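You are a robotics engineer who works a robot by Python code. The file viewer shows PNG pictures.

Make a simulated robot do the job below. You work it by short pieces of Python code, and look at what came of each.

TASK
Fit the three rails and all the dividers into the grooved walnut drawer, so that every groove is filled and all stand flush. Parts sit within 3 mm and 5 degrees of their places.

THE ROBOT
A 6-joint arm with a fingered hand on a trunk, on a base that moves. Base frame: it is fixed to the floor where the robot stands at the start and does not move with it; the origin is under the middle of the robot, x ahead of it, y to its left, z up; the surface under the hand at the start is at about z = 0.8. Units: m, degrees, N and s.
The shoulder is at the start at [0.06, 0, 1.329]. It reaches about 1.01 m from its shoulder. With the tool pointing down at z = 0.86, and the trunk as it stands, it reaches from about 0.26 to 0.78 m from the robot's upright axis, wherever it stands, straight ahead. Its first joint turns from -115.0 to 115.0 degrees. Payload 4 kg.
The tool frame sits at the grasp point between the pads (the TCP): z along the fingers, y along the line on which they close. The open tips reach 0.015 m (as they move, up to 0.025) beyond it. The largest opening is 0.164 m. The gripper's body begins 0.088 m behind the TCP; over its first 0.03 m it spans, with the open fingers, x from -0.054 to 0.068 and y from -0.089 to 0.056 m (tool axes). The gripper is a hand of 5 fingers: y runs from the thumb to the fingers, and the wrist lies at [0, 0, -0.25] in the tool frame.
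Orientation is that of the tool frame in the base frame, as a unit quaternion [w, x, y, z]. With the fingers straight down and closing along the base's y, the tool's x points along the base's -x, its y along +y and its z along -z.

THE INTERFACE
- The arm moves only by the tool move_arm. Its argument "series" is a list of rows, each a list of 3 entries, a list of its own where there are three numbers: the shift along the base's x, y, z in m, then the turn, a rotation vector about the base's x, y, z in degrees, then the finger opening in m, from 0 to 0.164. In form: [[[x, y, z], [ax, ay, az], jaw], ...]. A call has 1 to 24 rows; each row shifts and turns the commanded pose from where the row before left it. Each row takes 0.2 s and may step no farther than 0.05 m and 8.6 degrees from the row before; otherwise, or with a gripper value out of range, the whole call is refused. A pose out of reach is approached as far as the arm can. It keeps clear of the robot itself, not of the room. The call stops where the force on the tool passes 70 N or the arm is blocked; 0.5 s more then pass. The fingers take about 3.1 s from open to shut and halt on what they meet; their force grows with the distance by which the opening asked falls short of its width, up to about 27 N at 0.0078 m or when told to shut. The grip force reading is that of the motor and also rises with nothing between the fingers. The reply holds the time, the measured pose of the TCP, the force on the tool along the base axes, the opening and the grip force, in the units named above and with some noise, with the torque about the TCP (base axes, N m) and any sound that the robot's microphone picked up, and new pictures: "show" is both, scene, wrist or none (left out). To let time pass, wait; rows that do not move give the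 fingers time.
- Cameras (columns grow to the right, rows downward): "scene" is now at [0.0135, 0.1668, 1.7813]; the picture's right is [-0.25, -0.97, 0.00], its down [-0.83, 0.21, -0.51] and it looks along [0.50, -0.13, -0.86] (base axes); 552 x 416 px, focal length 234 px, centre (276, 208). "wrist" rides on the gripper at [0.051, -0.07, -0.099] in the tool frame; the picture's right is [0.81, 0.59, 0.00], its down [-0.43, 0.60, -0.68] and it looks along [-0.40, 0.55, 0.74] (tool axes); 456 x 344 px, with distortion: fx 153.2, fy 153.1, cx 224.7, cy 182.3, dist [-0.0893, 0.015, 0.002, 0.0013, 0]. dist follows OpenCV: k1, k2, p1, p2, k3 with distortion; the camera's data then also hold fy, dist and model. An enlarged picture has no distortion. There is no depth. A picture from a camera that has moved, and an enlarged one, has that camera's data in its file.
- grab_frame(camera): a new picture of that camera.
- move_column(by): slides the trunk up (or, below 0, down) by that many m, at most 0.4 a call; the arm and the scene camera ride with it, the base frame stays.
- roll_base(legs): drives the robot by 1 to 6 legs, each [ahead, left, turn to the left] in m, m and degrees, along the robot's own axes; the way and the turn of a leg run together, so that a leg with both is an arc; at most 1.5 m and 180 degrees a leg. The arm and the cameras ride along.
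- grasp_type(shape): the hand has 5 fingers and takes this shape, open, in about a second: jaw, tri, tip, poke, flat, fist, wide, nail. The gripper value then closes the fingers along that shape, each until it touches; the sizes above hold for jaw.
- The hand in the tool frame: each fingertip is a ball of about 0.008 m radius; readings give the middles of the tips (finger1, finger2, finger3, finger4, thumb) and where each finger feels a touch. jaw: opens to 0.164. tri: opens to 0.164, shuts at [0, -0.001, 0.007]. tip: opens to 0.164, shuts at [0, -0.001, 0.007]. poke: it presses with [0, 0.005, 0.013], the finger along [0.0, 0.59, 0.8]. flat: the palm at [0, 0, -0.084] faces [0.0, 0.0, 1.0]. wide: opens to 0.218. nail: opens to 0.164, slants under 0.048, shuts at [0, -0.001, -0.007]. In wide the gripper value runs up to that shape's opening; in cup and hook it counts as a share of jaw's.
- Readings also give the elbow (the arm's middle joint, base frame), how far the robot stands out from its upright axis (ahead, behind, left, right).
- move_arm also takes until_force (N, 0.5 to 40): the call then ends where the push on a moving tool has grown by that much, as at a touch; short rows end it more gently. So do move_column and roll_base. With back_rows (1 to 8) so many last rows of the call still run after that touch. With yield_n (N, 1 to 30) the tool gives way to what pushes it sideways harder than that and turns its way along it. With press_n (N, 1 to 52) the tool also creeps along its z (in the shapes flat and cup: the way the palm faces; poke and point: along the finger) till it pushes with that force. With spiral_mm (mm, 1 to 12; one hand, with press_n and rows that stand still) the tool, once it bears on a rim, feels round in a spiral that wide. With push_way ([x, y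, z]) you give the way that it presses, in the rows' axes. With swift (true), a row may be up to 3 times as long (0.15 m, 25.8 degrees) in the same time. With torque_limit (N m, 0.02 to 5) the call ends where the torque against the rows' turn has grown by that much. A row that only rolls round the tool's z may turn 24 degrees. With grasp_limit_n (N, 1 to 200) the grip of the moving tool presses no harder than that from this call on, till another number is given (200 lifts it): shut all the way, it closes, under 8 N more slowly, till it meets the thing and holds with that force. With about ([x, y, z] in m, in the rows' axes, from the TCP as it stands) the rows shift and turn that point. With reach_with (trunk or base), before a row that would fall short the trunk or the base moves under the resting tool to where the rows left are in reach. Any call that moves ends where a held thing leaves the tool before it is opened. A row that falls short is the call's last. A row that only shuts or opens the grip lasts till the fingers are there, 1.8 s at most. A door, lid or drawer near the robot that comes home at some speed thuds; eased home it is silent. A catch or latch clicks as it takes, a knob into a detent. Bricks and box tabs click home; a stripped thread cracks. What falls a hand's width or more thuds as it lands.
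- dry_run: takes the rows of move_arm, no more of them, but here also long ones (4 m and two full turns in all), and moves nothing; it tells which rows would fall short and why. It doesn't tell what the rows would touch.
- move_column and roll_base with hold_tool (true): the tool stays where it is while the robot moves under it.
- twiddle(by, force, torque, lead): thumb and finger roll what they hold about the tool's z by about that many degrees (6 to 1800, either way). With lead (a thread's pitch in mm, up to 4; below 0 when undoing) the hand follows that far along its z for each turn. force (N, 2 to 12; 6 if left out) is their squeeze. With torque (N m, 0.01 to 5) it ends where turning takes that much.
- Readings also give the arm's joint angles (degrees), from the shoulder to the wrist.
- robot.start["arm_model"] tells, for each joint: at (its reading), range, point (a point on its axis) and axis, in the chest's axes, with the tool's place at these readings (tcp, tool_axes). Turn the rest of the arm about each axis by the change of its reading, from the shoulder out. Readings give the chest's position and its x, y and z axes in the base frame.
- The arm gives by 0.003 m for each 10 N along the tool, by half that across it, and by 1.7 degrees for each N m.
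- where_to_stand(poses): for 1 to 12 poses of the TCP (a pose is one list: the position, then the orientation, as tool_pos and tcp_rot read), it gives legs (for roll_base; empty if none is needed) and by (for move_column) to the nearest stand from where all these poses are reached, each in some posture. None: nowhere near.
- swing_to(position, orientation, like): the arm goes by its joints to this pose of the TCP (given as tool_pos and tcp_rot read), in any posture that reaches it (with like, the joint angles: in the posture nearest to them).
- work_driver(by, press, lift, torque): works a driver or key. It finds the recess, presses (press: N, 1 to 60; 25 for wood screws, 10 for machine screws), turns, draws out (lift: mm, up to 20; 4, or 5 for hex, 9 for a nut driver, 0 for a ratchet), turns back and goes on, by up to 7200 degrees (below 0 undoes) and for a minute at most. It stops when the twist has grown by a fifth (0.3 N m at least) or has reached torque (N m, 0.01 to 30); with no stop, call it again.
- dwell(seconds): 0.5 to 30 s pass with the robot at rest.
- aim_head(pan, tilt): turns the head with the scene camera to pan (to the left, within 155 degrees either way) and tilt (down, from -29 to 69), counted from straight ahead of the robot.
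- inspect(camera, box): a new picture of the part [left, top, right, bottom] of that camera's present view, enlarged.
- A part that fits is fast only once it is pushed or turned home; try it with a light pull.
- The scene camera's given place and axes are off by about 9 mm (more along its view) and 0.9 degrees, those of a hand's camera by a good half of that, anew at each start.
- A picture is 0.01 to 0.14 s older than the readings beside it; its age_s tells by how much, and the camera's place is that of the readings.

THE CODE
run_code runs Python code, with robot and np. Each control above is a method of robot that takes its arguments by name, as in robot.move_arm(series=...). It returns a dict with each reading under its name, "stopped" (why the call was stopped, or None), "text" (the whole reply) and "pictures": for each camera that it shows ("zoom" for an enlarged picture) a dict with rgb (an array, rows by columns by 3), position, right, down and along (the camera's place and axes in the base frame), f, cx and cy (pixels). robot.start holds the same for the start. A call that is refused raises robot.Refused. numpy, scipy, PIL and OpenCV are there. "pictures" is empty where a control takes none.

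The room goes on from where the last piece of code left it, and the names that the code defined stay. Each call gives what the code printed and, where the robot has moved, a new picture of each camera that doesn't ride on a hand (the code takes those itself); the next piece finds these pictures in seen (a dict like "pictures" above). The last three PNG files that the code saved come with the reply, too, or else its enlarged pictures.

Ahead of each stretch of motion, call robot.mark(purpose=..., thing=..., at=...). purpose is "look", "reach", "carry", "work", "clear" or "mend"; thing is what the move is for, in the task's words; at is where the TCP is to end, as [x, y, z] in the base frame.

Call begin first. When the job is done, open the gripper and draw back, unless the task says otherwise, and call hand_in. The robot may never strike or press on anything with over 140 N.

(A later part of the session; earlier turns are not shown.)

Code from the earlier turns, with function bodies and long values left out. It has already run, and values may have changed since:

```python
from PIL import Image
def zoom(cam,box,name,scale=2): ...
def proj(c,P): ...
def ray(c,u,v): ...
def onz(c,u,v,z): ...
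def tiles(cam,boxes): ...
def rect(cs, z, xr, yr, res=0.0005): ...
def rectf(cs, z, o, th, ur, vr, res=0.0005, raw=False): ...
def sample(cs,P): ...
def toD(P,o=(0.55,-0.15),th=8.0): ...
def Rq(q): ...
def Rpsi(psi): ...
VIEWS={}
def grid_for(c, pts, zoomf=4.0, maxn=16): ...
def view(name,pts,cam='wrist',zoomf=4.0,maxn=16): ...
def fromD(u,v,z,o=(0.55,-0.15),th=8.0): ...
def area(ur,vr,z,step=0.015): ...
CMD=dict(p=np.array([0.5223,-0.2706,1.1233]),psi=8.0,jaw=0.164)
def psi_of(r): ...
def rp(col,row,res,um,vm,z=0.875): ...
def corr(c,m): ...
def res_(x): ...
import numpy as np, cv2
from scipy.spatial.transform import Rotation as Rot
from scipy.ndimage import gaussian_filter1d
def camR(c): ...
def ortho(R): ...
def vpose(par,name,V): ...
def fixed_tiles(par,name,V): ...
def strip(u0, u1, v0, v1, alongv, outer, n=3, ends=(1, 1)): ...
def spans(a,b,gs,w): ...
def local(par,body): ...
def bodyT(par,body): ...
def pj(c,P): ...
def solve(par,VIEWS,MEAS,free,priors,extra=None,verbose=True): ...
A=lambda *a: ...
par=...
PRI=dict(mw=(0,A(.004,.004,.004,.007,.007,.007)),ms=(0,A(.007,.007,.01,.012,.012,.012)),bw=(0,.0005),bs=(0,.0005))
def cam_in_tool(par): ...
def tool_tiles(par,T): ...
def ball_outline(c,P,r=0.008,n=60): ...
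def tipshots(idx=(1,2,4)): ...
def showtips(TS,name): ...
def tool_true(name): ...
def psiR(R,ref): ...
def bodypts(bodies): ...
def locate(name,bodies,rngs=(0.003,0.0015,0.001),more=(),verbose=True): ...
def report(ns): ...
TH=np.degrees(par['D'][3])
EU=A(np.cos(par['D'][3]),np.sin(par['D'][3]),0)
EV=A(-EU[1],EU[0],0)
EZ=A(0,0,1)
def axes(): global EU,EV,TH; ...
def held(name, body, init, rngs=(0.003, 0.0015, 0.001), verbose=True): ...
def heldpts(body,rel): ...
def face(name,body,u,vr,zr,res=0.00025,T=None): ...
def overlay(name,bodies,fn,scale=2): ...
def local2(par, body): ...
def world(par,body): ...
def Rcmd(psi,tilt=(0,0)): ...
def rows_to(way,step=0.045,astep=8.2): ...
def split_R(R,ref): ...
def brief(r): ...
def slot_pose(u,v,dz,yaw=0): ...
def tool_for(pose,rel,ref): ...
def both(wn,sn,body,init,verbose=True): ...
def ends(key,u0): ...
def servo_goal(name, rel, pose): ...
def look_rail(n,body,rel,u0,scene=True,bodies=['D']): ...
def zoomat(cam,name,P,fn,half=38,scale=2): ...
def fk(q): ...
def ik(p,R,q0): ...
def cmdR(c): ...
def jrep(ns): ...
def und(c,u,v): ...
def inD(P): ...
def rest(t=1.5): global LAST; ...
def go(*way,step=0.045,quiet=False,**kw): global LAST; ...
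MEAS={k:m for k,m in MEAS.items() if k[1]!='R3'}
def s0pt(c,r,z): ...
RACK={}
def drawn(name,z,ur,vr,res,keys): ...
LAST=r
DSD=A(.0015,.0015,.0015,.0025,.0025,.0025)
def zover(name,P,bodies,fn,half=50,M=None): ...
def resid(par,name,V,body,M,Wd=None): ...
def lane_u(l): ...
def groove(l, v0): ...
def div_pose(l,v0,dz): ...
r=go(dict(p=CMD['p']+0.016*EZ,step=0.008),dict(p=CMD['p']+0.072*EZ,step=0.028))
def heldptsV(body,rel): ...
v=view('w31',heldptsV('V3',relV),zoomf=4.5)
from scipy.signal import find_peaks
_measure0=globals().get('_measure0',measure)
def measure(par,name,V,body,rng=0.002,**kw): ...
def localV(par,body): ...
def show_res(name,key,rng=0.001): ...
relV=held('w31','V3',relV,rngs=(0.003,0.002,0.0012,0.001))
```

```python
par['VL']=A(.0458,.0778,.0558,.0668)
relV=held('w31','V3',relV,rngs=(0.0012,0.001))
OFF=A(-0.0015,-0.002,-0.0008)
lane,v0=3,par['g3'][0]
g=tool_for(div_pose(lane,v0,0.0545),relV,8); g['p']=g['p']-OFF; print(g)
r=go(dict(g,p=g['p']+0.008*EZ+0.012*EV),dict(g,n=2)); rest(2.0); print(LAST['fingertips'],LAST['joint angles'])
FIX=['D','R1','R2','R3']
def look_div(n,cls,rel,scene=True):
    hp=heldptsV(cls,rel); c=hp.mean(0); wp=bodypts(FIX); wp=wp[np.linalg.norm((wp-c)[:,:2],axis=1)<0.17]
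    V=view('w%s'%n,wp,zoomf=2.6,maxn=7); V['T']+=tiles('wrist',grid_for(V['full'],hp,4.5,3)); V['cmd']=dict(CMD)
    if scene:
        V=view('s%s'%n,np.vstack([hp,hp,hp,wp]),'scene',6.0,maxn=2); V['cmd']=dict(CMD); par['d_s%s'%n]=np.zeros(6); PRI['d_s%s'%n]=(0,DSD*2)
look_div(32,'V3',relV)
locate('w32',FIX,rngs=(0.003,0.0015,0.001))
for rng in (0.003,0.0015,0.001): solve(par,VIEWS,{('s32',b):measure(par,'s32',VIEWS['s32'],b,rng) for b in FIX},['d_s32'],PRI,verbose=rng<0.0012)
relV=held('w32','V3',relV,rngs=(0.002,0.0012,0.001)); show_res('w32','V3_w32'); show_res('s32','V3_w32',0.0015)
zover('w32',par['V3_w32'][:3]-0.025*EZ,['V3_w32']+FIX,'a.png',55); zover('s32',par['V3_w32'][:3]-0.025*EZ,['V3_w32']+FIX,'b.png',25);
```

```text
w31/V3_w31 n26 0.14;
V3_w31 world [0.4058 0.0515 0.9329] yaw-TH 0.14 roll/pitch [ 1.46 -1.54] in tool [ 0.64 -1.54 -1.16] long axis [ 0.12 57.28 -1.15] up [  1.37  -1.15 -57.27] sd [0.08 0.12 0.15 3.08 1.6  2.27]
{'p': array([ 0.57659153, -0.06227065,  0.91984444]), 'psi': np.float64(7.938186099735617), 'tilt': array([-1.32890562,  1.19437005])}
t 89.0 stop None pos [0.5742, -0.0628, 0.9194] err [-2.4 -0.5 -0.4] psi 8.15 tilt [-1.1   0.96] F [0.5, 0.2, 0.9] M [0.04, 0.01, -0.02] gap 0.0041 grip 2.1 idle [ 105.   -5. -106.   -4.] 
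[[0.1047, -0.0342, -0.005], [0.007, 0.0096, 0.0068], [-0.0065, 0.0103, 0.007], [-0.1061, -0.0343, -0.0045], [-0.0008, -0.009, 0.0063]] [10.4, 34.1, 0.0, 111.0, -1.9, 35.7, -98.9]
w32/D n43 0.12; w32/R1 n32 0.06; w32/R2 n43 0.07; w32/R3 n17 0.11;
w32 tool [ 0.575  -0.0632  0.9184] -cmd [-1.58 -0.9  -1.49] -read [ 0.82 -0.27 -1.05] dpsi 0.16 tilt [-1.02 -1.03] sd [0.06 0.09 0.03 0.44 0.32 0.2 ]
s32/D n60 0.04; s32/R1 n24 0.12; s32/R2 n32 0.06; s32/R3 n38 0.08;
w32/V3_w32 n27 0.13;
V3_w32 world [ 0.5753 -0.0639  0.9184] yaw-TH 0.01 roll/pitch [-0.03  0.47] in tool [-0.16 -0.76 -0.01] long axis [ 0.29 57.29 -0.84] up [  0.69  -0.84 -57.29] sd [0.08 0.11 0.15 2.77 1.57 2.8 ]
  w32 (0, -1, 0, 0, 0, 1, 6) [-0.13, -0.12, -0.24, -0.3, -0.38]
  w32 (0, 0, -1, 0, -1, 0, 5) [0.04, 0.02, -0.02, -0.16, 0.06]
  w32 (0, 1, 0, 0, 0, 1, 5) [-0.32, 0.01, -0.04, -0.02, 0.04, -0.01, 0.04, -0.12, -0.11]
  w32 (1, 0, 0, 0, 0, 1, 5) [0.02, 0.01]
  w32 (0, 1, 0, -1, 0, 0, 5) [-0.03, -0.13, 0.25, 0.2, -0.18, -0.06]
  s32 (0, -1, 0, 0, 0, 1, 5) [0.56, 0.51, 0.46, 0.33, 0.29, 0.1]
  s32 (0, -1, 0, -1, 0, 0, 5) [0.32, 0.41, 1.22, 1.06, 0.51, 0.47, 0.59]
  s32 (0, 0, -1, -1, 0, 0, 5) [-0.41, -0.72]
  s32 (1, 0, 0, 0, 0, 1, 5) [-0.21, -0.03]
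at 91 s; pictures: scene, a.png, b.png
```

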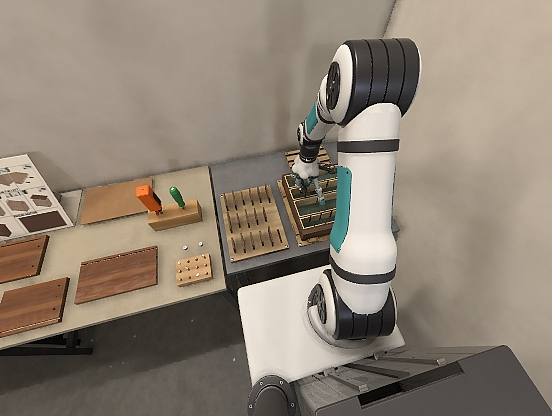

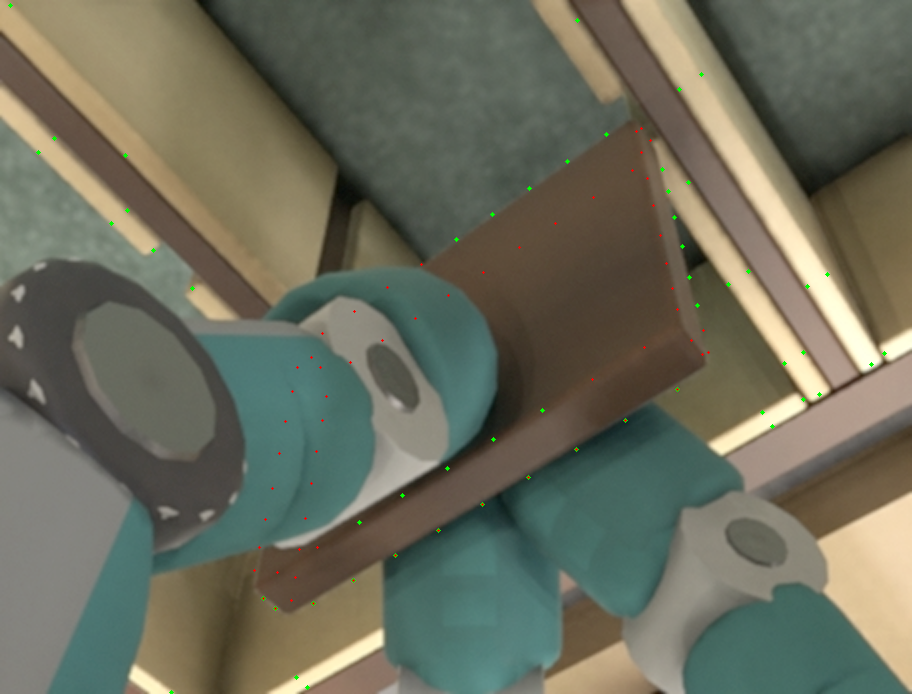

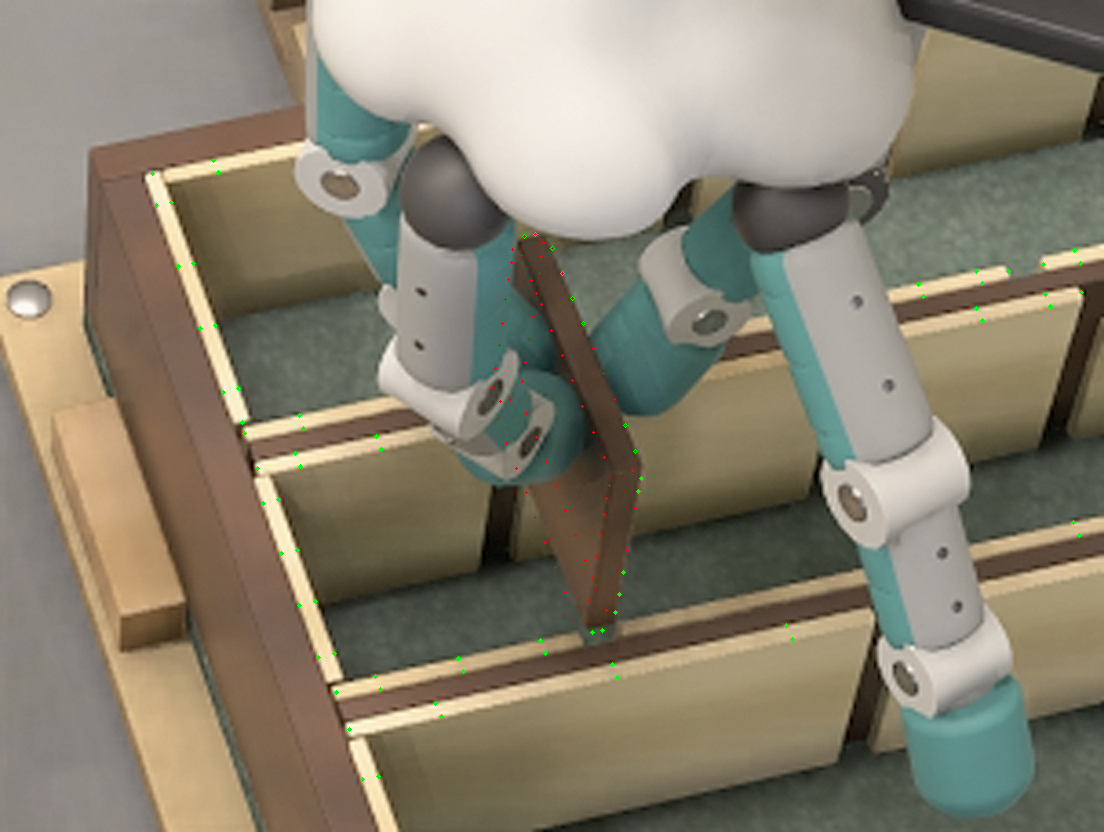

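```python
src3=r'''
def localV(par,body):
    # pos(3), n1(3), n2(3), halflen, kind(5 silhouette, 6 crease of the top)
    L=par['VL'][int(body[1])-1]; T=par['VT'][0]; H=par['VH'][0]; o=[]; inrack=body[2]=='r'
    us=np.linspace(-L/2+.0035,L/2-.0035,10)
    for s in(-1,1):
        for u in us:
            for kind in(5,6): o.append((u,s*T/2,0,0,s,0,0,0,1,.0016,kind))
        for v in(-.001,.001):
            for kind in(5,6): o.append((s*L/2,v,0,s,0,0,0,0,1,.0008,kind))
        for z in(-.003,-.007,-.011,-.016,-.021,-.027,-.033,-.038,-.043,-.047):
            if inrack and z<-.035: continue
            for e in(-1,1): o.append((e*L/2,s*T/2,z,e,0,0,0,s,0,.0016,5))
        if not inrack:
            for u in us: o.append((u,s*T/2,-H,0,0,-1,0,s,0,.0016,5))
            for v in(-.001,.001): o.append((s*L/2,v,-H,0,0,-1,s,0,0,.0008,5))
    return np.array(o,float)
def vgeom(P,N1,N2,kind,p,r):
    d=P-p; d/=np.linalg.norm(d,axis=1)[:,None]; t=np.cross(N1,N2)
    a=(d*N1).sum(1); b=(d*N2).sum(1); n=np.hypot(a,b); a=a/n; b=b/n
    Np=np.cross(t,d); Np/=np.linalg.norm(Np,axis=1)[:,None]
    sil=kind==5
    sgn=np.where(sil,np.sign((Np*(N1+N2)).sum(1)),np.sign((Np*N1).sum(1))); Np=Np*sgn[:,None]
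    ok=np.where(sil,a*b<0,(a<-0.15)&(b<-0.3))
    bias=np.where(sil,-r*(abs(a)+abs(b)-1),-0.75*r*abs(b))
    return t,Np,ok,bias
def measureV(par,name,V,body,rng=0.002):
    T=fixed_tiles(par,name,V); P,N1,N2,hl,kind=world(par,body); p,R=vpose(par,name,V); l=local2(par,body)
    TG,N,ok,bias=vgeom(P,N1,N2,kind,p,par['VR'][0]); wrist=V['cam']=='wrist'
    s=np.arange(-rng-0.002,rng+0.002+1e-9,0.00005); out=[]; k0=40
    for i in np.where(ok)[0]:
        Q=P[i]+(s[:,None,None]+bias[i])*N[i]+np.linspace(-hl[i],hl[i],9)[None,:,None]*TG[i]
        best=None
        for t in T:
            uv,z=pj(t,Q[[0,0,-1,-1],[0,-1,0,-1]]); h,w=t['rgb'].shape[:2]
            if z.min()<=0.02: continue
            m=min(uv[:,0].min(),w-uv[:,0].max(),uv[:,1].min(),h-uv[:,1].max())
            if m>2 and (best is None or (t['f'],m)>best[0]): best=((t['f'],m),t)
        if best is None: continue
        t=best[1]; uv,_=pj(t,Q); uv=(uv-0.5).astype(np.float32)
        im=cv2.remap(t['rgb'],uv[...,0],uv[...,1],cv2.INTER_LINEAR).astype(float)
        ppm=t['f']/np.linalg.norm(P[i]-p)*1e-3
        col=im.mean(1); sg=max(0.7/ppm,0.12)/0.05
        D=gaussian_filter1d(col,sg,axis=0,order=1,mode='nearest')
        if kind[i]==5: ch=D-D.mean(1,keepdims=True); dg=np.sqrt((D**2).sum(1)+6*(ch**2).sum(1))
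        else: dg=-D.mean(1)
        off=int(min(1.9,max(0.75,2.2/ppm))/0.05); cand=[]; top=l[i,8]>0.5
        for k in find_peaks(dg[k0:-k0])[0]+k0:
            ci=col[k-off]; co=col[k+off]
            if ci[0]<1.12*ci[1] or ci[0]<1.15*ci[2] or ci[0]>200: continue
            teal=co[1]>co[0]*1.25 and co[2]>co[0]*1.22
            if teal and not(top and kind[i]==5): continue
            if kind[i]==5:
                dd=ci-co; con=np.sqrt((dd**2).sum()+6*((dd-dd.mean())**2).sum())
                if con<20: continue
            else:
                con=(ci-co).mean()
                if con<14 or co[0]<1.15*co[1]: continue
            if im[k-off,:,0].std()>12 or (im[k+off].std(0).max()>0.35*con+3): continue
            cand.append((dg[k]*np.exp(-0.5*(s[k]/(0.8*rng))**2),k,con))
        if not cand: continue
        _,k,con=max(cand); a_,b_,c_=dg[k-1:k+2]; ss=s[k]+0.00005*0.5*(a_-c_)/(a_-2*b_+c_)
        d=R.T@(P[i]+(ss+bias[i])*N[i]-p)
        out.append((i,*(d/np.linalg.norm(d)),ppm,con,ss))
    return np.array(out).reshape(-1,7)
def measure(par,name,V,body,rng=0.002,**kw):
    return measureV(par,name,V,body,rng) if body[0]=='V' else _measure0(par,name,V,body,rng,**kw)
_resid0=globals().get('_resid0',resid)
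def resid(par,name,V,body,M,Wd=None):
    if body[0]!='V': return _resid0(par,name,V,body,M,Wd)
    P,N1,N2,hl,kind=Wd if Wd is not None else world(par,body); p,R=vpose(par,name,V); i=M[:,0].astype(int)
    TG,N,ok,bias=vgeom(P[i],N1[i],N2[i],kind[i],p,par['VR'][0])
    d=M[:,1:4]@R.T; X=p+d*np.linalg.norm(P[i]-p,axis=1)[:,None]
    e=((X-P[i])*N).sum(1)-bias-par['VB'][0 if V['cam']=='wrist' else 1]
    sig=np.hypot(0.0002/M[:,4],0.00007)*np.where(kind[i]==5,1,2.5)
    return e,sig
'''
open('fit3.py','w').write(src3); exec(src3)
par['VB']=A(0,0); PRI['VB']=(0,.0002); PRI['VR']=(0.0008,0.0004); PRI['VT']=(0.006,0.0005); PRI['VL']=(par['VL'].copy(),0.001); PRI['VH']=(0.05,0.0003)
key='V3_w32'
for rng in (0.0012,0.0008,0.0008):
    M={(n,b):measure(par,n,VIEWS[n],b,rng) for n in('w32','s32') for b in FIX+[key]}
    SD=solve(par,VIEWS,M,[key,'d_w32','d_s32','VL','VT','VR','VH','VB'],PRI)
print({k:(np.round(par[k]*1e3,2),np.round(SD[k]*1e3,2)) for k in ('VL','VT','VR','VH','VB')}, SD[key]*1e3)
show_res('w32',key,0.0008); show_res('s32',key,0.0008)
def div_err(key,l,v0,pr=True):
    p,R=bodyT(par,key); L=par['VL'][l-1]; n,f=groove(l,v0); m=(n+f)/2; o={}
    for nm,q,gq in(('bn',(-L/2,0,-.05),n),('bf',(L/2,0,-.05),f),('tn',(-L/2,0,0),n),('tf',(L/2,0,0),f)):
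        o[nm]=inD(p+R@A(*q))-A(m[0]+q[0],gq[1],0)
    if pr: print(key,{k:np.round(v*1e3,2).tolist() for k,v in o.items()})
    return o
div_err(key,3,v0)
pt,Rt=tool_true('w32'); p,R=bodyT(par,key); print(Rt.T@(p-pt))
```

```text
w32/D n43 0.12; w32/R1 n32 0.06; w32/R2 n43 0.08; w32/R3 n17 0.10; w32/V3_w32 n33 0.07; s32/D n60 0.05; s32/R1 n24 0.12; s32/R2 n32 0.07; s32/R3 n38 0.08; s32/V3_w32 n28 0.06;
w32/D n43 0.11; w32/R1 n32 0.06; w32/R2 n43 0.08; w32/R3 n17 0.10; w32/V3_w32 n33 0.06; s32/D n60 0.04; s32/R1 n24 0.12; s32/R2 n32 0.06; s32/R3 n38 0.08; s32/V3_w32 n29 0.06;
w32/D n43 0.12; w32/R1 n32 0.06; w32/R2 n43 0.07; w32/R3 n17 0.10; w32/V3_w32 n33 0.06; s32/D n60 0.04; s32/R1 n24 0.12; s32/R2 n32 0.06; s32/R3 n38 0.08; s32/V3_w32 n29 0.06;
{'VL': (array([45.8 , 77.8 , 55.55, 66.8 ]), array([1.  , 1.  , 0.21, 1.  ])), 'VT': (array([5.86]), array([0.22])), 'VR': (array([0.84]), array([0.2])), 'VH': (array([49.82]), array([0.19])), 'VB': (array([-0.01, -0.03]), array([0.12, 0.13]))} [0.08726355 0.06599989 0.11461463 1.69060259 1.77393904 1.9935958 ]
  w32 (0, -1, 0, 0, 0, 1, 6) [0.14, 0.12, 0.04, -0.01, -0.04, -0.1]
  w32 (0, 0, -1, 0, -1, 0, 5) [-0.03, -0.01, -0.03, -0.02, -0.01, 0.03]
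  w32 (0, 0, -1, -1, 0, 0, 5) [0.45]
  w32 (0, 1, 0, 0, 0, 1, 5) [-0.23, 0.05, 0.03, -0.0, 0.07, 0.05, 0.02, -0.08, -0.06]
  w32 (1, 0, 0, 0, 0, 1, 5) [0.01, 0.01]
  w32 (-1, 0, 0, 0, 1, 0, 5) [-0.24, 0.0, 0.06, 0.05, 0.09, 0.04, -0.03, -0.12, -0.12]
  s32 (0, -1, 0, 0, 0, 1, 5) [-0.01, -0.05, 0.02, 0.02, 0.09, 0.04, 0.01, -0.0, -0.02, -0.18]
  s32 (-1, 0, 0, 0, -1, 0, 5) [0.0, -0.03, -0.24, 0.28, 0.4, 0.05, -0.04, -0.12, 0.12]
  s32 (0, 0, -1, -1, 0, 0, 5) [-0.0, -0.06]
  s32 (1, 0, 0, 0, 0, 1, 5) [-0.12, 0.0]
  s32 (0, 0, -1, 0, 1, 0, 5) [-0.04, -0.03, 0.01, 0.15, -0.06, 0.06]
V3_w32 {'bn': [-0.02, 1.13, 3.64], 'bf': [-0.02, 1.67, 2.86], 'tn': [0.68, 1.24, 53.63], 'tf': [0.67, 1.78, 52.86]}
[ 0.00003894 -0.00110912 -0.0006315 ]
at 91 s; pictures: none, as the robot has not moved
```

```python
par['VL']=A(.0456,.0776,.0556,.0666); par['VT']=A(.0059); par['VH']=A(.0499); par['VB']=A(0,0)
def rail_priors(sd=0.0004):
    for b in('R1','R2','R3'):
        mu=par[b].copy(); mu[2]=par['D'][2]; mu[4:]=0; PRI[b]=(mu,A(sd,sd,.00003,sd/0.15,1e-5,1e-5))
def fit_div(n,cls,rel,l,v0,scene=True,verbose=True,prior=None):
    w,s='w%s'%n,'s%s'%n; ns=[w,s] if scene else [w]
    locate(w,FIX,rngs=(0.003,0.0012),verbose=False)
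    if scene:
        for rng in (0.003,0.0012): solve(par,VIEWS,{(s,b):measure(par,s,VIEWS[s],b,rng) for b in FIX},['d_'+s],PRI,verbose=False)
    pt,Rt=tool_true(w); key=cls+'_'+w; p=pt+Rt@rel[0]; R=Rt@rel[1]; yaw=np.arctan2(R[1,0],R[0,0]); rv=(Rot.from_euler('z',-yaw)*Rot.from_matrix(R)).as_rotvec()
    par[key]=A(*p,yaw,rv[0],rv[1]); PRI[key]=(par[key].copy(),A(.003,.003,.001,.05,.05,.05) if prior is None else prior)
    for rng in (0.003,0.0018,0.001): solve(par,VIEWS,{(x,key):measure(par,x,VIEWS[x],key,rng) for x in ns},[key],PRI,verbose=False)
    rail_priors()
    M={(x,b):measure(par,x,VIEWS[x],b,0.0008) for x in ns for b in FIX+[key]}
    SD=solve(par,VIEWS,M,[key,'R1','R2','R3']+['d_'+x for x in ns],PRI,verbose=False)
    pt,Rt=tool_true(w); p,R=bodyT(par,key); rel=(Rt.T@(p-pt),Rt.T@R); c=VIEWS[w]['cmd']
    if verbose:
        print(' '.join('%s n%d %.2f;'%(x,len(M[(x,key)]),1e3*np.sqrt(np.mean(resid(par,x,VIEWS[x],key,M[(x,key)])[0]**2))) for x in ns if len(M[(x,key)])),'sd',np.round(SD[key][:3]*1e3,2),'| in tool',np.round(rel[0]*1e3,2),'up',np.round(np.degrees(rel[1][:2,2]),2),'yaw %.2f'%np.degrees(rel[1][1,0]),'| true-cmd uv',np.round((inD(pt)-inD(c['p']))*1e3,2),'dpsi %.2f'%(split_R(Rt,c['psi'])[0]-c['psi']))
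        print('   rails',{b:np.round([(inD(par[b][:3])[0]-par['gs'][i])*1e3,inD(par[b][:3])[1]*1e3,(par[b][3]-par['D'][3])*152],2).tolist() for i,b in enumerate(('R3','R1','R2'))})
    o=div_err(key,l,v0,verbose)
    return rel,o
relV=(Rt.T@(p-pt),Rt.T@R)
relV,o=fit_div(32,'V3',relV,3,v0)
relV,o=fit_div(32,'V3',relV,3,v0)
```

```text
w32 n33 0.12; s32 n29 0.14; sd [0.09 0.05 0.07] | in tool [-0.02 -1.14 -0.65] up [ 0.29 -0.81] yaw 0.54 | true-cmd uv [-1.89 -0.59 -1.49] dpsi 0.14
   rails {'R3': [0.35, 0.51, -0.09], 'R1': [-0.16, 0.4, -0.02], 'R2': [-0.55, -0.26, -0.06]}
V3_w32 {'bn': [-0.01, 0.81, 3.65], 'bf': [-0.01, 1.72, 2.88], 'tn': [0.69, 0.87, 53.65], 'tf': [0.69, 1.78, 52.87]}
w32 n33 0.12; s32 n29 0.14; sd [0.09 0.05 0.07] | in tool [-0.01 -1.14 -0.66] up [ 0.3 -0.8] yaw 0.54 | true-cmd uv [-1.92 -0.58 -1.49] dpsi 0.13
   rails {'R3': [0.33, 0.51, -0.11], 'R1': [-0.18, 0.41, -0.03], 'R2': [-0.57, -0.26, -0.06]}
V3_w32 {'bn': [-0.01, 0.8, 3.66], 'bf': [-0.02, 1.71, 2.9], 'tn': [0.67, 0.87, 53.65], 'tf': [0.67, 1.78, 52.89]}
at 91 s; pictures: none, as the robot has not moved
```

```python
def corr_from(o,l):
    m=(o['bn']+o['bf'])/2; dyaw=np.degrees((o['bf'][1]-o['bn'][1])/par['VL'][l-1]); return m,dyaw
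m,dy=corr_from(o,3)
r=go(dict(p=CMD['p']-m[0]*EU-m[1]*EV-0.0013*EZ,psi=CMD['psi']-dy,n=2)); rest(1.5)
look_div(33,'V3',relV); relV,o=fit_div(33,'V3',relV,3,v0)
zover('w33',par['V3_w33'][:3]-0.035*EZ-0.015*EU,[],'a.png',38); zover('s33',par['V3_w33'][:3]-0.025*EZ,[],'b.png',25);
```

```text
t 91.7 stop None pos [0.5746, -0.0646, 0.9183] err [-2.2 -1.1 -0.2] psi 7.22 tilt [-1.09  0.96] F [0.4, 0.2, -1.6] M [-0.03, 0.03, 0.0] gap 0.0041 grip 2.3 idle [ 105.   -5. -106.   -4.] 
w33 n34 0.10; s33 n28 0.17; sd [0.09 0.05 0.08] | in tool [ 0.07 -1.19 -0.75] up [ 0.51 -0.84] yaw 0.48 | true-cmd uv [-1.8  -1.03 -1.02] dpsi 0.21
   rails {'R3': [0.33, 0.53, -0.13], 'R1': [-0.19, 0.41, -0.04], 'R2': [-0.57, -0.25, -0.05]}
V3_w33 {'bn': [0.14, -0.52, 2.86], 'bf': [0.13, -0.51, 2.22], 'tn': [0.72, -0.44, 52.86], 'tf': [0.71, -0.43, 52.21]}
at 93 s; pictures: scene, a.png, b.png
```

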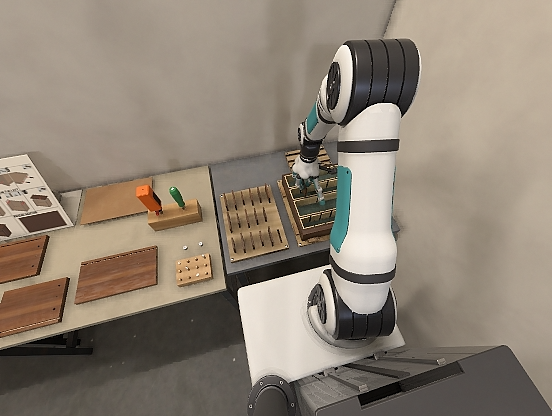

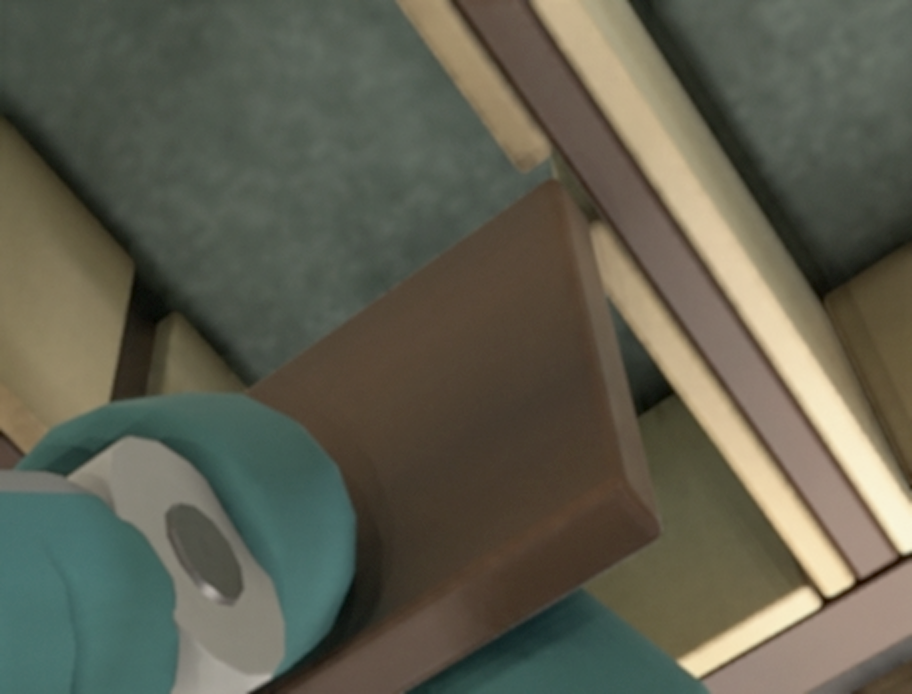

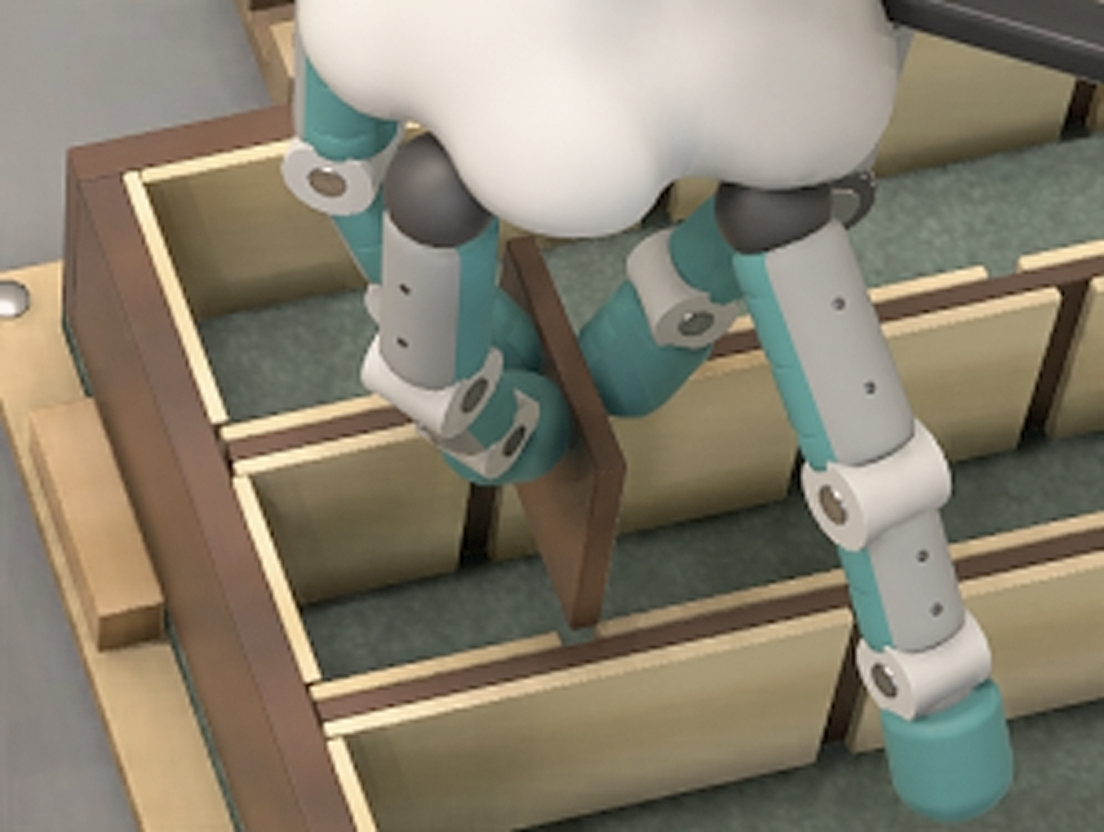

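```python
p0=CMD['p']-0.0001*EU+0.0004*EV
r=go(dict(p=p0-0.0005*EZ,n=1),dict(n=1),dict(p=p0-0.0058*EZ,n=4),until_force=3)
look_div(34,'V3',relV); relV,o=fit_div(34,'V3',relV,3,v0)
zover('w34',par['V3_w34'][:3]-0.035*EZ-0.015*EU,[],'a.png',38); zover('s34',par['V3_w34'][:3]-0.025*EZ,[],'b.png',25);
```

```text
t 94.8 stop None pos [0.573, -0.0653, 0.9131] err [-3.6 -2.2  0.4] psi 7.22 tilt [-1.09  0.96] F [-1.0, 0.3, 0.1] M [-0.01, -0.04, -0.04] gap 0.0041 grip 2.2 idle [ 105.   -5. -106.   -4.] 
w34 n36 0.19; s34 n25 0.20; sd [0.08 0.05 0.08] | in tool [-0.   -1.23 -0.79] up [ 0.14 -0.81] yaw 0.52 | true-cmd uv [-2.37 -0.59 -0.74] dpsi 0.20
   rails {'R3': [0.34, 0.55, -0.13], 'R1': [-0.19, 0.45, -0.05], 'R2': [-0.58, -0.21, -0.08]}
V3_w34 {'bn': [-0.81, 0.2, -2.41], 'bf': [-0.82, 0.24, -3.45], 'tn': [0.13, 0.32, 47.58], 'tf': [0.11, 0.36, 46.55]}
at 95 s; pictures: scene, a.png, b.png
```

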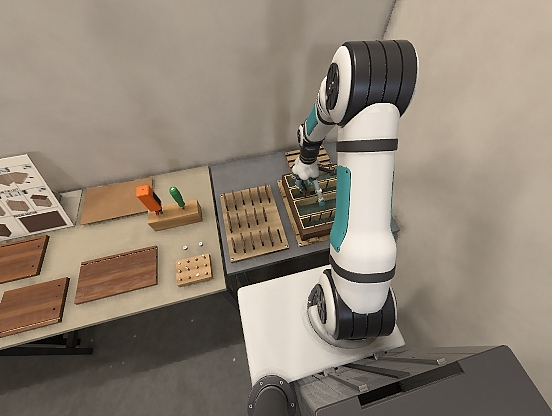

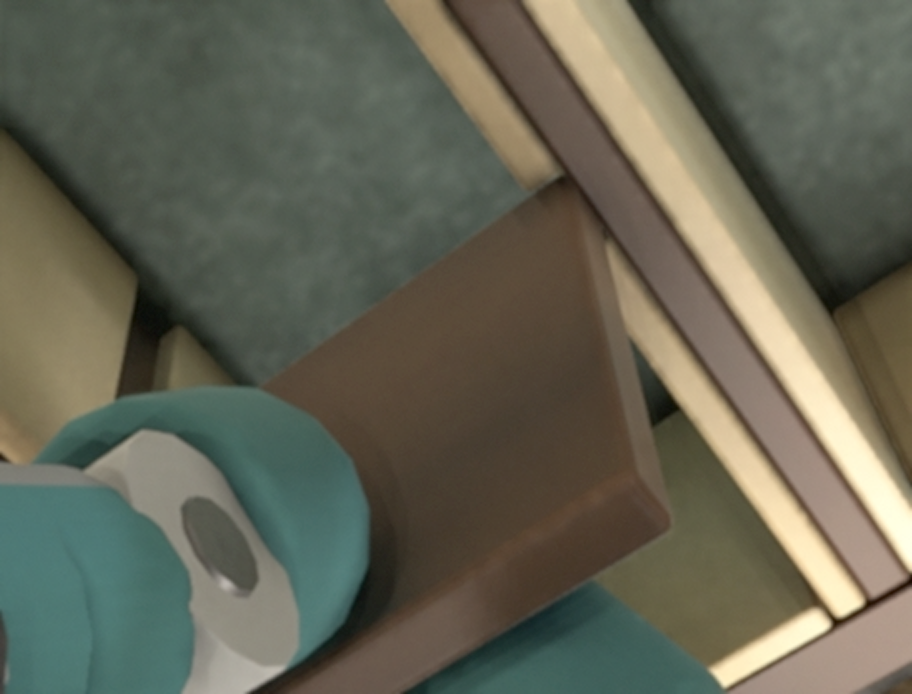

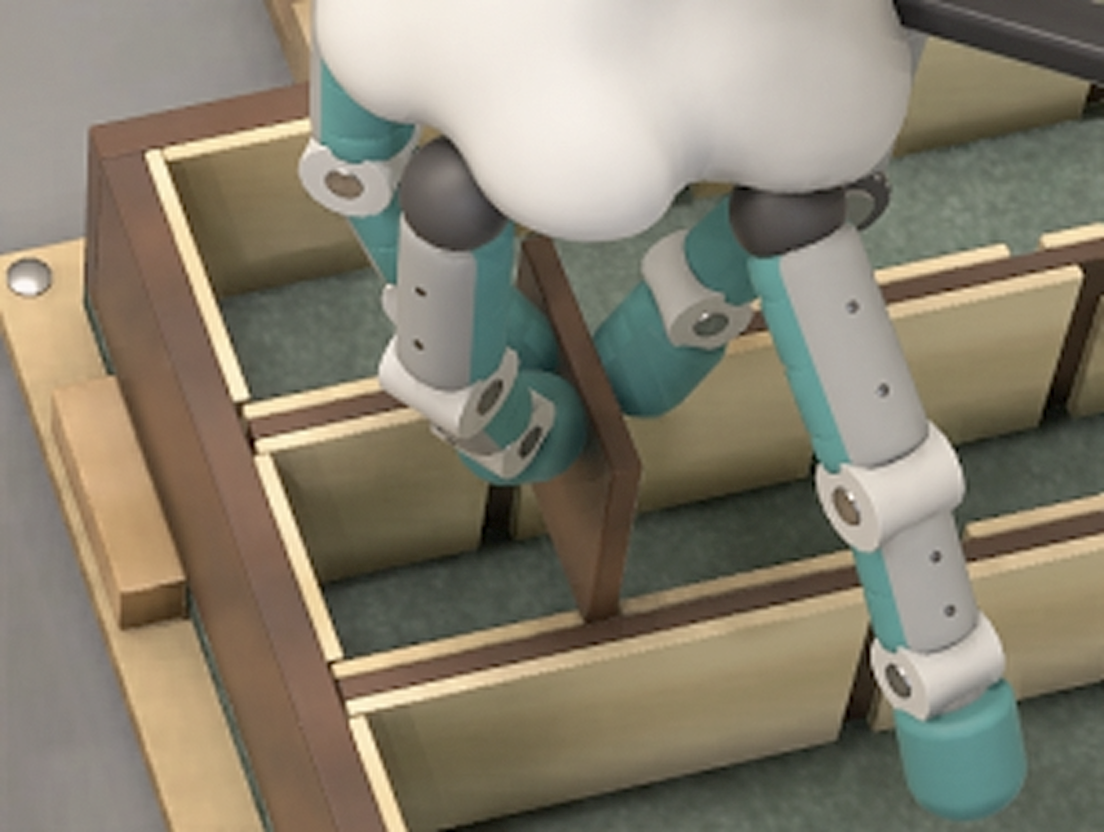

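```python
pt,Rt=tool_true('w34'); dz=inD(pt)[2]-0.0085
r=go(dict(p=CMD['p']-dz*EZ+0.0003*EU,step=0.005),until_force=3)
look_div(35,'V3',relV,scene=False); locate('w35',FIX)
zover('w35',div_pose(3,v0,0)[0],[],'a.png',60)
robot.mark(purpose='clear',thing='divider',at=list(map(float,CMD['p']+0.03*EZ)))
r=go(dict(jaw=0.014,now=True))
look_div(36,'V3',relV); locate('w36',FIX)
zover('w36',div_pose(3,v0,0)[0],[],'b.png',60); zover('s36',div_pose(3,v0,0)[0],[],'c.png',25);
```

```text
t 96.8 stop None pos [0.5754, -0.0658, 0.8731] err [-1.5 -2.7 -1.9] psi 7.34 tilt [-1.11  1.19] F [-1.0, -0.3, 0.3] M [0.0, 0.0, 0.02] gap 0.0041 grip 2.4 idle [ 105.   -5. -106.   -4.] 
w35/D n38 0.12; w35/R1 n23 0.07; w35/R2 n32 0.08;
w35 tool [ 0.5748 -0.065   0.8733] -cmd [-2.17 -1.9  -1.71] -read [-0.64  0.81  0.18] dpsi 0.22 tilt [-1.14 -1.12] sd [0.04 0.07 0.03 0.43 0.23 0.23]
t 98.3 stop None pos [0.5755, -0.0659, 0.8734] err [-1.4 -2.8 -1.6] psi 7.22 tilt [-1.1   1.08] F [0.4, -0.3, -0.8] M [0.0, 0.01, -0.03] gap 0.0147 grip 0.0 idle [ 112.  -10. -110.   -8.] 
w36/D n39 0.16; w36/R1 n24 0.08; w36/R2 n31 0.08; w36/R3 n1 0.02;
w36 tool [ 0.5749 -0.0651  0.8736] -cmd [-2.01 -1.98 -1.38] -read [-0.59  0.83  0.21] dpsi 0.22 tilt [-1.07 -1.12] sd [0.04 0.07 0.03 0.41 0.24 0.25]
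at 98 s; pictures: scene, a.png, b.png, c.png
```

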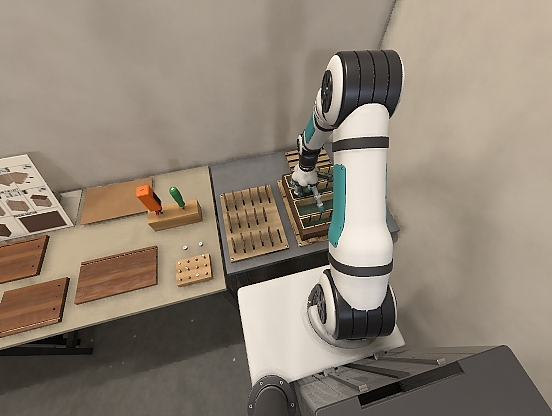

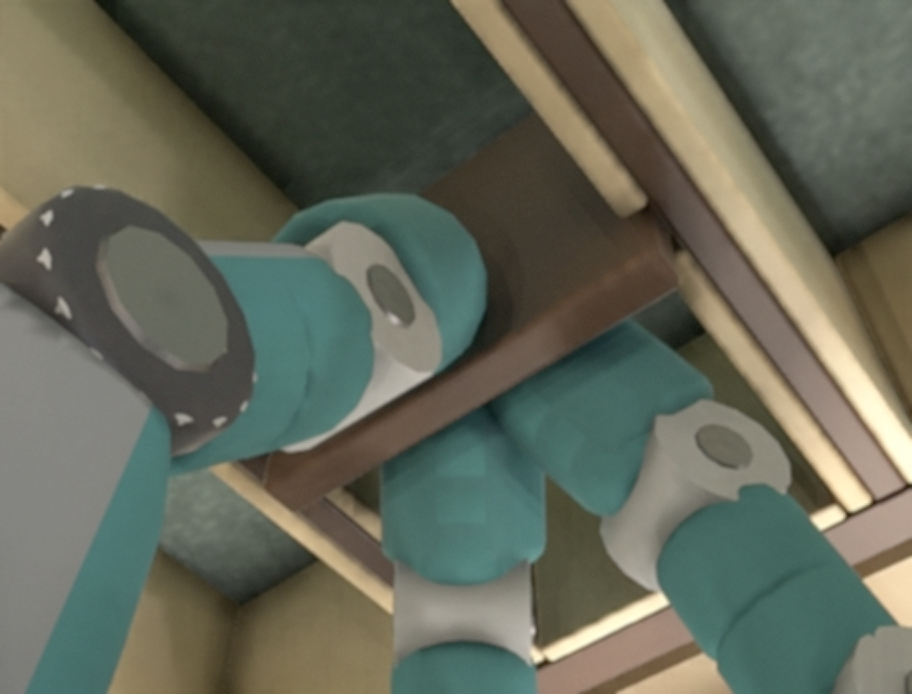

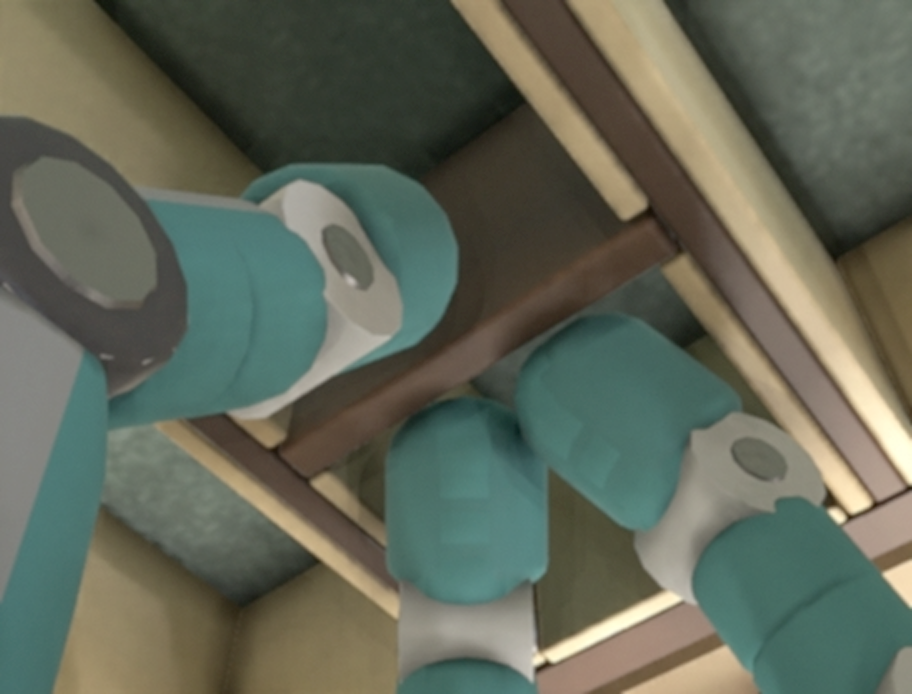

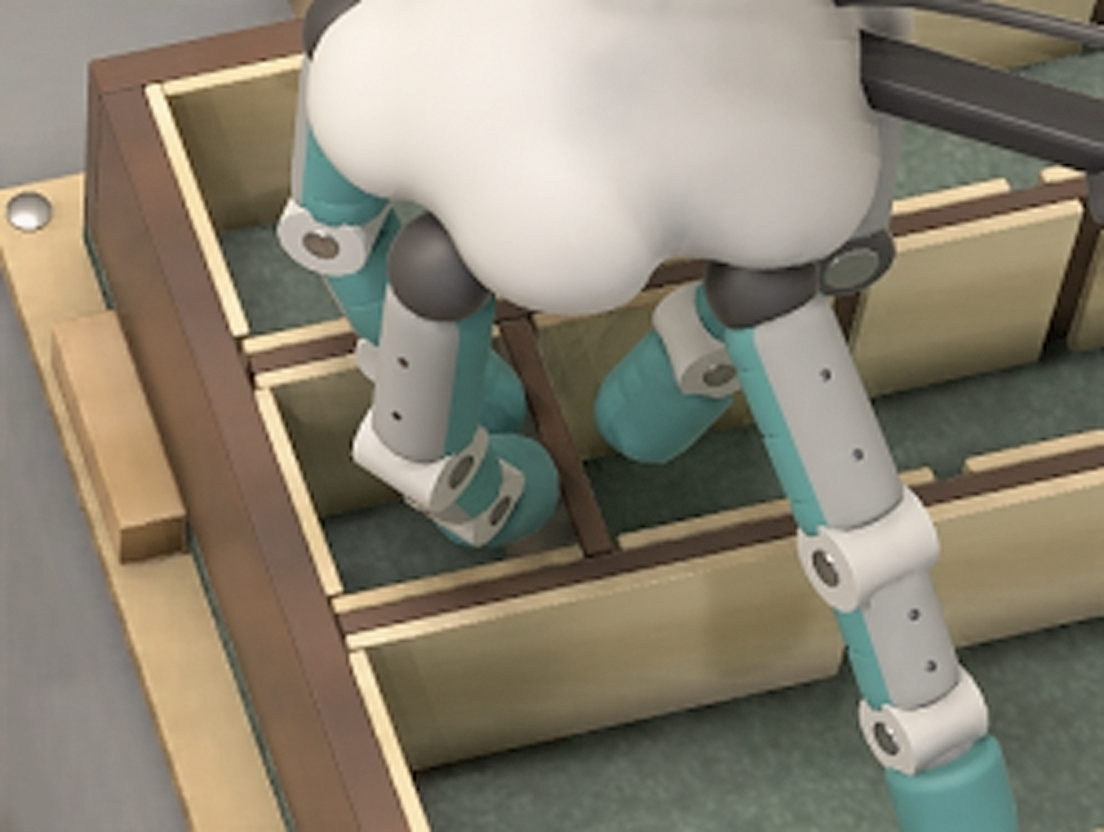

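```python
DONE={(3,0):RACK.pop((2,5))}; N=[40]
OFFr=A(-0.0017,-0.0010,-0.0012); OFFh=A(-0.0018,-0.0006,-0.0013)   # true minus command, along u, v, z
def W_(o): return o[0]*EU+o[1]*EV+o[2]*EZ
def nxt():
    N[0]+=1; return N[0]
def free_groove(l): return next(i for i in range(len(par['g%d'%l])) if (l,i) not in DONE)
def fetch(q):
    global relV,JOB,OFFr
    k=RACK[q]; l=int(k[1]); gi=free_groove(l); JOB=dict(q=q,k=k,l=l,gi=gi,v0=par['g%d'%l][gi],cls=k[:2]); print(JOB)
    gV=par[k][:3]+0.0013*EV+0.0006*EZ
    robot.mark(purpose='reach',thing='divider',at=list(map(float,gV)))
    hov=gV+0.024*EZ-W_(OFFr); up=CMD['p'].copy(); up[2]=par['D'][2]+0.032; dirn=(hov-up)*A(1,1,0); dirn/=np.linalg.norm(dirn)
    r=go(dict(p=up,step=0.015),dict(p=hov+0.014*EZ-0.025*dirn,psi=TH,tilt=(0,0),jaw=0.019),dict(p=hov,n=2),quiet=True); assert not r['stopped'],r['text']
    rest(1.0); n='w%d'%nxt()
    near=[kk for kk in RACK.values() if np.linalg.norm(par[kk][:3]-gV)<0.13]
    wp=bodypts(FIX); wp=wp[np.linalg.norm((wp-gV)[:,:2],axis=1)<0.19]
    view(n,np.vstack([bodypts(near),wp]),zoomf=3.0,maxn=7); VIEWS[n]['cmd']=dict(CMD)
    p,R=locate(n,near+(FIX if len(wp)>20 else []),rngs=(0.003,0.0015,0.001),verbose=False)
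    off=inD(p)-inD(CMD['p']); d=gV-p; print('rack: true-cmd',np.round(off*1e3,2),'d',np.round(par['d_'+n]*1e3,1),'n',sum(len(m) for kk,m in MEAS.items() if kk[0]==n),'to go',np.round((inD(gV)-inD(p))*1e3,1))
    assert np.abs(d[:2]).max()<0.005 and abs(d[2]+0.024)<0.003
    OFFr=0.6*OFFr+0.4*off
    tgt=CMD['p']+d*A(0.8,0.8,1)
    r=go(dict(p=CMD['p']+(tgt-CMD['p'])*A(1,1,0.3)),dict(p=tgt,step=0.006),until_force=4,quiet=True); assert not r['stopped'],r['text']
    r=go(dict(jaw=0.0,now=True),grasp_limit_n=2); assert 0.002<r['finger_gap']<0.008
    robot.mark(purpose='carry',thing='divider',at=list(map(float,div_pose(l,JOB['v0'],0.008)[0])))
    r=go(dict(p=CMD['p']+0.016*EZ,step=0.008),dict(p=CMD['p']+0.072*EZ,step=0.028),quiet=True); assert not r['stopped']
    print('touch',r.get('touch'),'gap',r['finger_gap'])
    relV=(A(0,-0.0012,-0.0004),Rpsi(0).as_matrix().T); n='w%d'%nxt()
    view(n,heldptsV(JOB['cls'],relV),zoomf=4.5); par['d_'+n]=np.zeros(6); VIEWS[n]['cmd']=dict(CMD)
    pt,Rt=tool_true(n); key=JOB['cls']+'_'+n; p=pt+Rt@relV[0]; R=Rt@relV[1]; yaw=np.arctan2(R[1,0],R[0,0])
    par[key]=A(*p,yaw,0,0); PRI[key]=(par[key].copy(),A(.002,.001,.0005,.02,.03,.02))
    for rng in (0.003,0.0018,0.001):
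        M=measure(par,n,VIEWS[n],key,rng); solve(par,VIEWS,{(n,key):M},[key],PRI,verbose=False)
    p,R=bodyT(par,key); relV=(Rt.T@(p-pt),Rt.T@R)
    print('held n',len(M),'rms %.2f'%(1e3*np.sqrt(np.mean(resid(par,n,VIEWS[n],key,M)[0]**2))),np.round(relV[0]*1e3,2),'up',np.round(np.degrees(relV[1][:2,2]),2),'yaw %.2f'%np.degrees(relV[1][1,0]))
    del RACK[q]; assert len(M)>12
def hover(h=0.0045):
    global relV,OFFh
    l,v0=JOB['l'],JOB['v0']; pose=div_pose(l,v0,0.05+h); g=tool_for(pose,relV,TH)
    t=g['tilt']; g['tilt']=t*max(0,1-1.2/max(np.linalg.norm(t),1e-6))      # small leans are left to the grooves
    Rt=Rcmd(g['psi'],g['tilt']).as_matrix(); g['p']=pose[0]-0.05*EZ-Rt@(relV[0]+relV[1]@A(0,0,-0.05))-W_(OFFh)
    dirn=(g['p']-CMD['p'])*A(1,1,0); dirn/=np.linalg.norm(dirn)
    r=go(dict(g,p=g['p']+0.007*EZ-0.012*dirn),dict(g,n=2),quiet=True); assert not r['stopped']; rest(1.5)
    o=check(); n='w%d'%N[0]; OFFh=0.5*OFFh+0.5*(inD(tool_true(n)[0])-inD(CMD['p'])); return o
def check(prior=None):
    global relV,O
    n=nxt(); look_div(n,JOB['cls'],relV); relV,O=fit_div(n,JOB['cls'],relV,JOB['l'],JOB['v0'],prior=prior); return O
def pics(fa='a.png',fb='b.png'):
    n=N[0]; P=par['%s_w%d'%(JOB['cls'],n)][:3]
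    a=zover('w%d'%n,P-0.025*EZ,[],None,55); b=zover('s%d'%n,P-0.025*EZ,[],None,25)
    Image.fromarray(np.hstack([cv2.resize(a,(730,550)),cv2.resize(b,(730,550))])).save(fa)
def trim(h=0.002,gain=0.8):
    m,dy=corr_from(O,JOB['l']); low=min(O['bn'][2],O['bf'][2])
    r=go(dict(p=CMD['p']-gain*(m[0]*EU+m[1]*EV)+min(0,h-low)*EZ,psi=CMD['psi']-(dy if abs(dy)>0.3 else 0),n=2),quiet=True); assert not r['stopped']; rest(1.5)
    return check()
def enter(depth=0.003,du=0.0):
    m,dy=corr_from(O,JOB['l']); high=max(O['bn'][2],O['bf'][2])
    p0=CMD['p']-0.8*(m[0]*EU+m[1]*EV)+du*EU
    r=go(dict(p=p0-0.0005*EZ,n=1),dict(n=1),dict(p=p0-(high+depth)*EZ,n=4),until_force=3,quiet=True)
    if r['stopped']: print(r['stopped'])
    return check()
def inside(): return max(O['bn'][2],O['bf'][2])<-0.0012
def seat():
    l=JOB['l']; pt,Rt=tool_true('w%d'%N[0]); top=(O['tn']+O['tf'])/2
    lean=0.106*abs(Rt[2,0]); dz=inD(pt)[2]-(0.0075+lean if l>1 else 0.012)
    r=go(dict(p=CMD['p']-dz*EZ-0.7*top[0]*EU-0.7*top[1]*EV,step=0.005),until_force=3); 
    if r['stopped']: return False
    robot.mark(purpose='clear',thing='divider',at=list(map(float,CMD['p']+0.025*EZ)))
    r=go(dict(jaw=0.013,now=True),quiet=True); DONE[(l,JOB['gi'])]=JOB['k']
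    n=nxt(); c=div_pose(l,JOB['v0'],0)[0]; wp=bodypts(FIX); wp=wp[np.linalg.norm((wp-c)[:,:2],axis=1)<0.12]
    view('w%d'%n,wp,zoomf=2.6,maxn=5); VIEWS['w%d'%n]['cmd']=dict(CMD); locate('w%d'%n,FIX,rngs=(0.003,0.0012),verbose=False)
    zover('w%d'%n,c,[],'c.png',60); print('placed',len(DONE)); return True
fetch((0,5)); o=hover(); pics()
```

```text
{'q': (0, 5), 'k': 'V2r05', 'l': 2, 'gi': 0, 'v0': np.float64(0.044931662597087224), 'cls': 'V2'}
rack: true-cmd [-2.68 -0.63 -2.15] d [-0.5  0.3 -0.8 -0.4 -0.1 -0.2] n 109 to go [  1.   -0.4 -23.1]
t 104.1 stop None pos [0.6026, 0.0824, 0.8581] err [-3.7 -1.8 -2.4] psi 8.15 tilt [-0.11 -0.01] F [0.2, -0.2, -1.2] M [0.01, 0.0, -0.01] gap 0.0055 grip 2.0 idle [ 108.   -7. -106.   -5.] 
touch [None, None, None, None, [-0.0007, -0.0042, 0.0062]] gap 0.0055
held n 33 rms 0.05 [-0.24 -2.26  0.47] up [-0.75 -1.29] yaw -0.42
w43 n35 0.16; s43 n22 0.13; sd [0.06 0.06 0.07] | in tool [-0.33 -2.39  0.27] up [-0.83 -1.28] yaw -0.19 | true-cmd uv [-2.5  -0.79 -0.85] dpsi 0.01
   rails {'R3': [0.42, 0.46, -0.04], 'R1': [-0.17, 0.45, -0.09], 'R2': [-0.59, -0.23, -0.06]}
V2_w43 {'bn': [-0.83, -0.21, 5.68], 'bf': [-0.83, 0.03, 4.6], 'tn': [-0.13, -1.29, 55.66], 'tf': [-0.13, -1.05, 54.58]}
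at 109 s; pictures: scene, a.png
```

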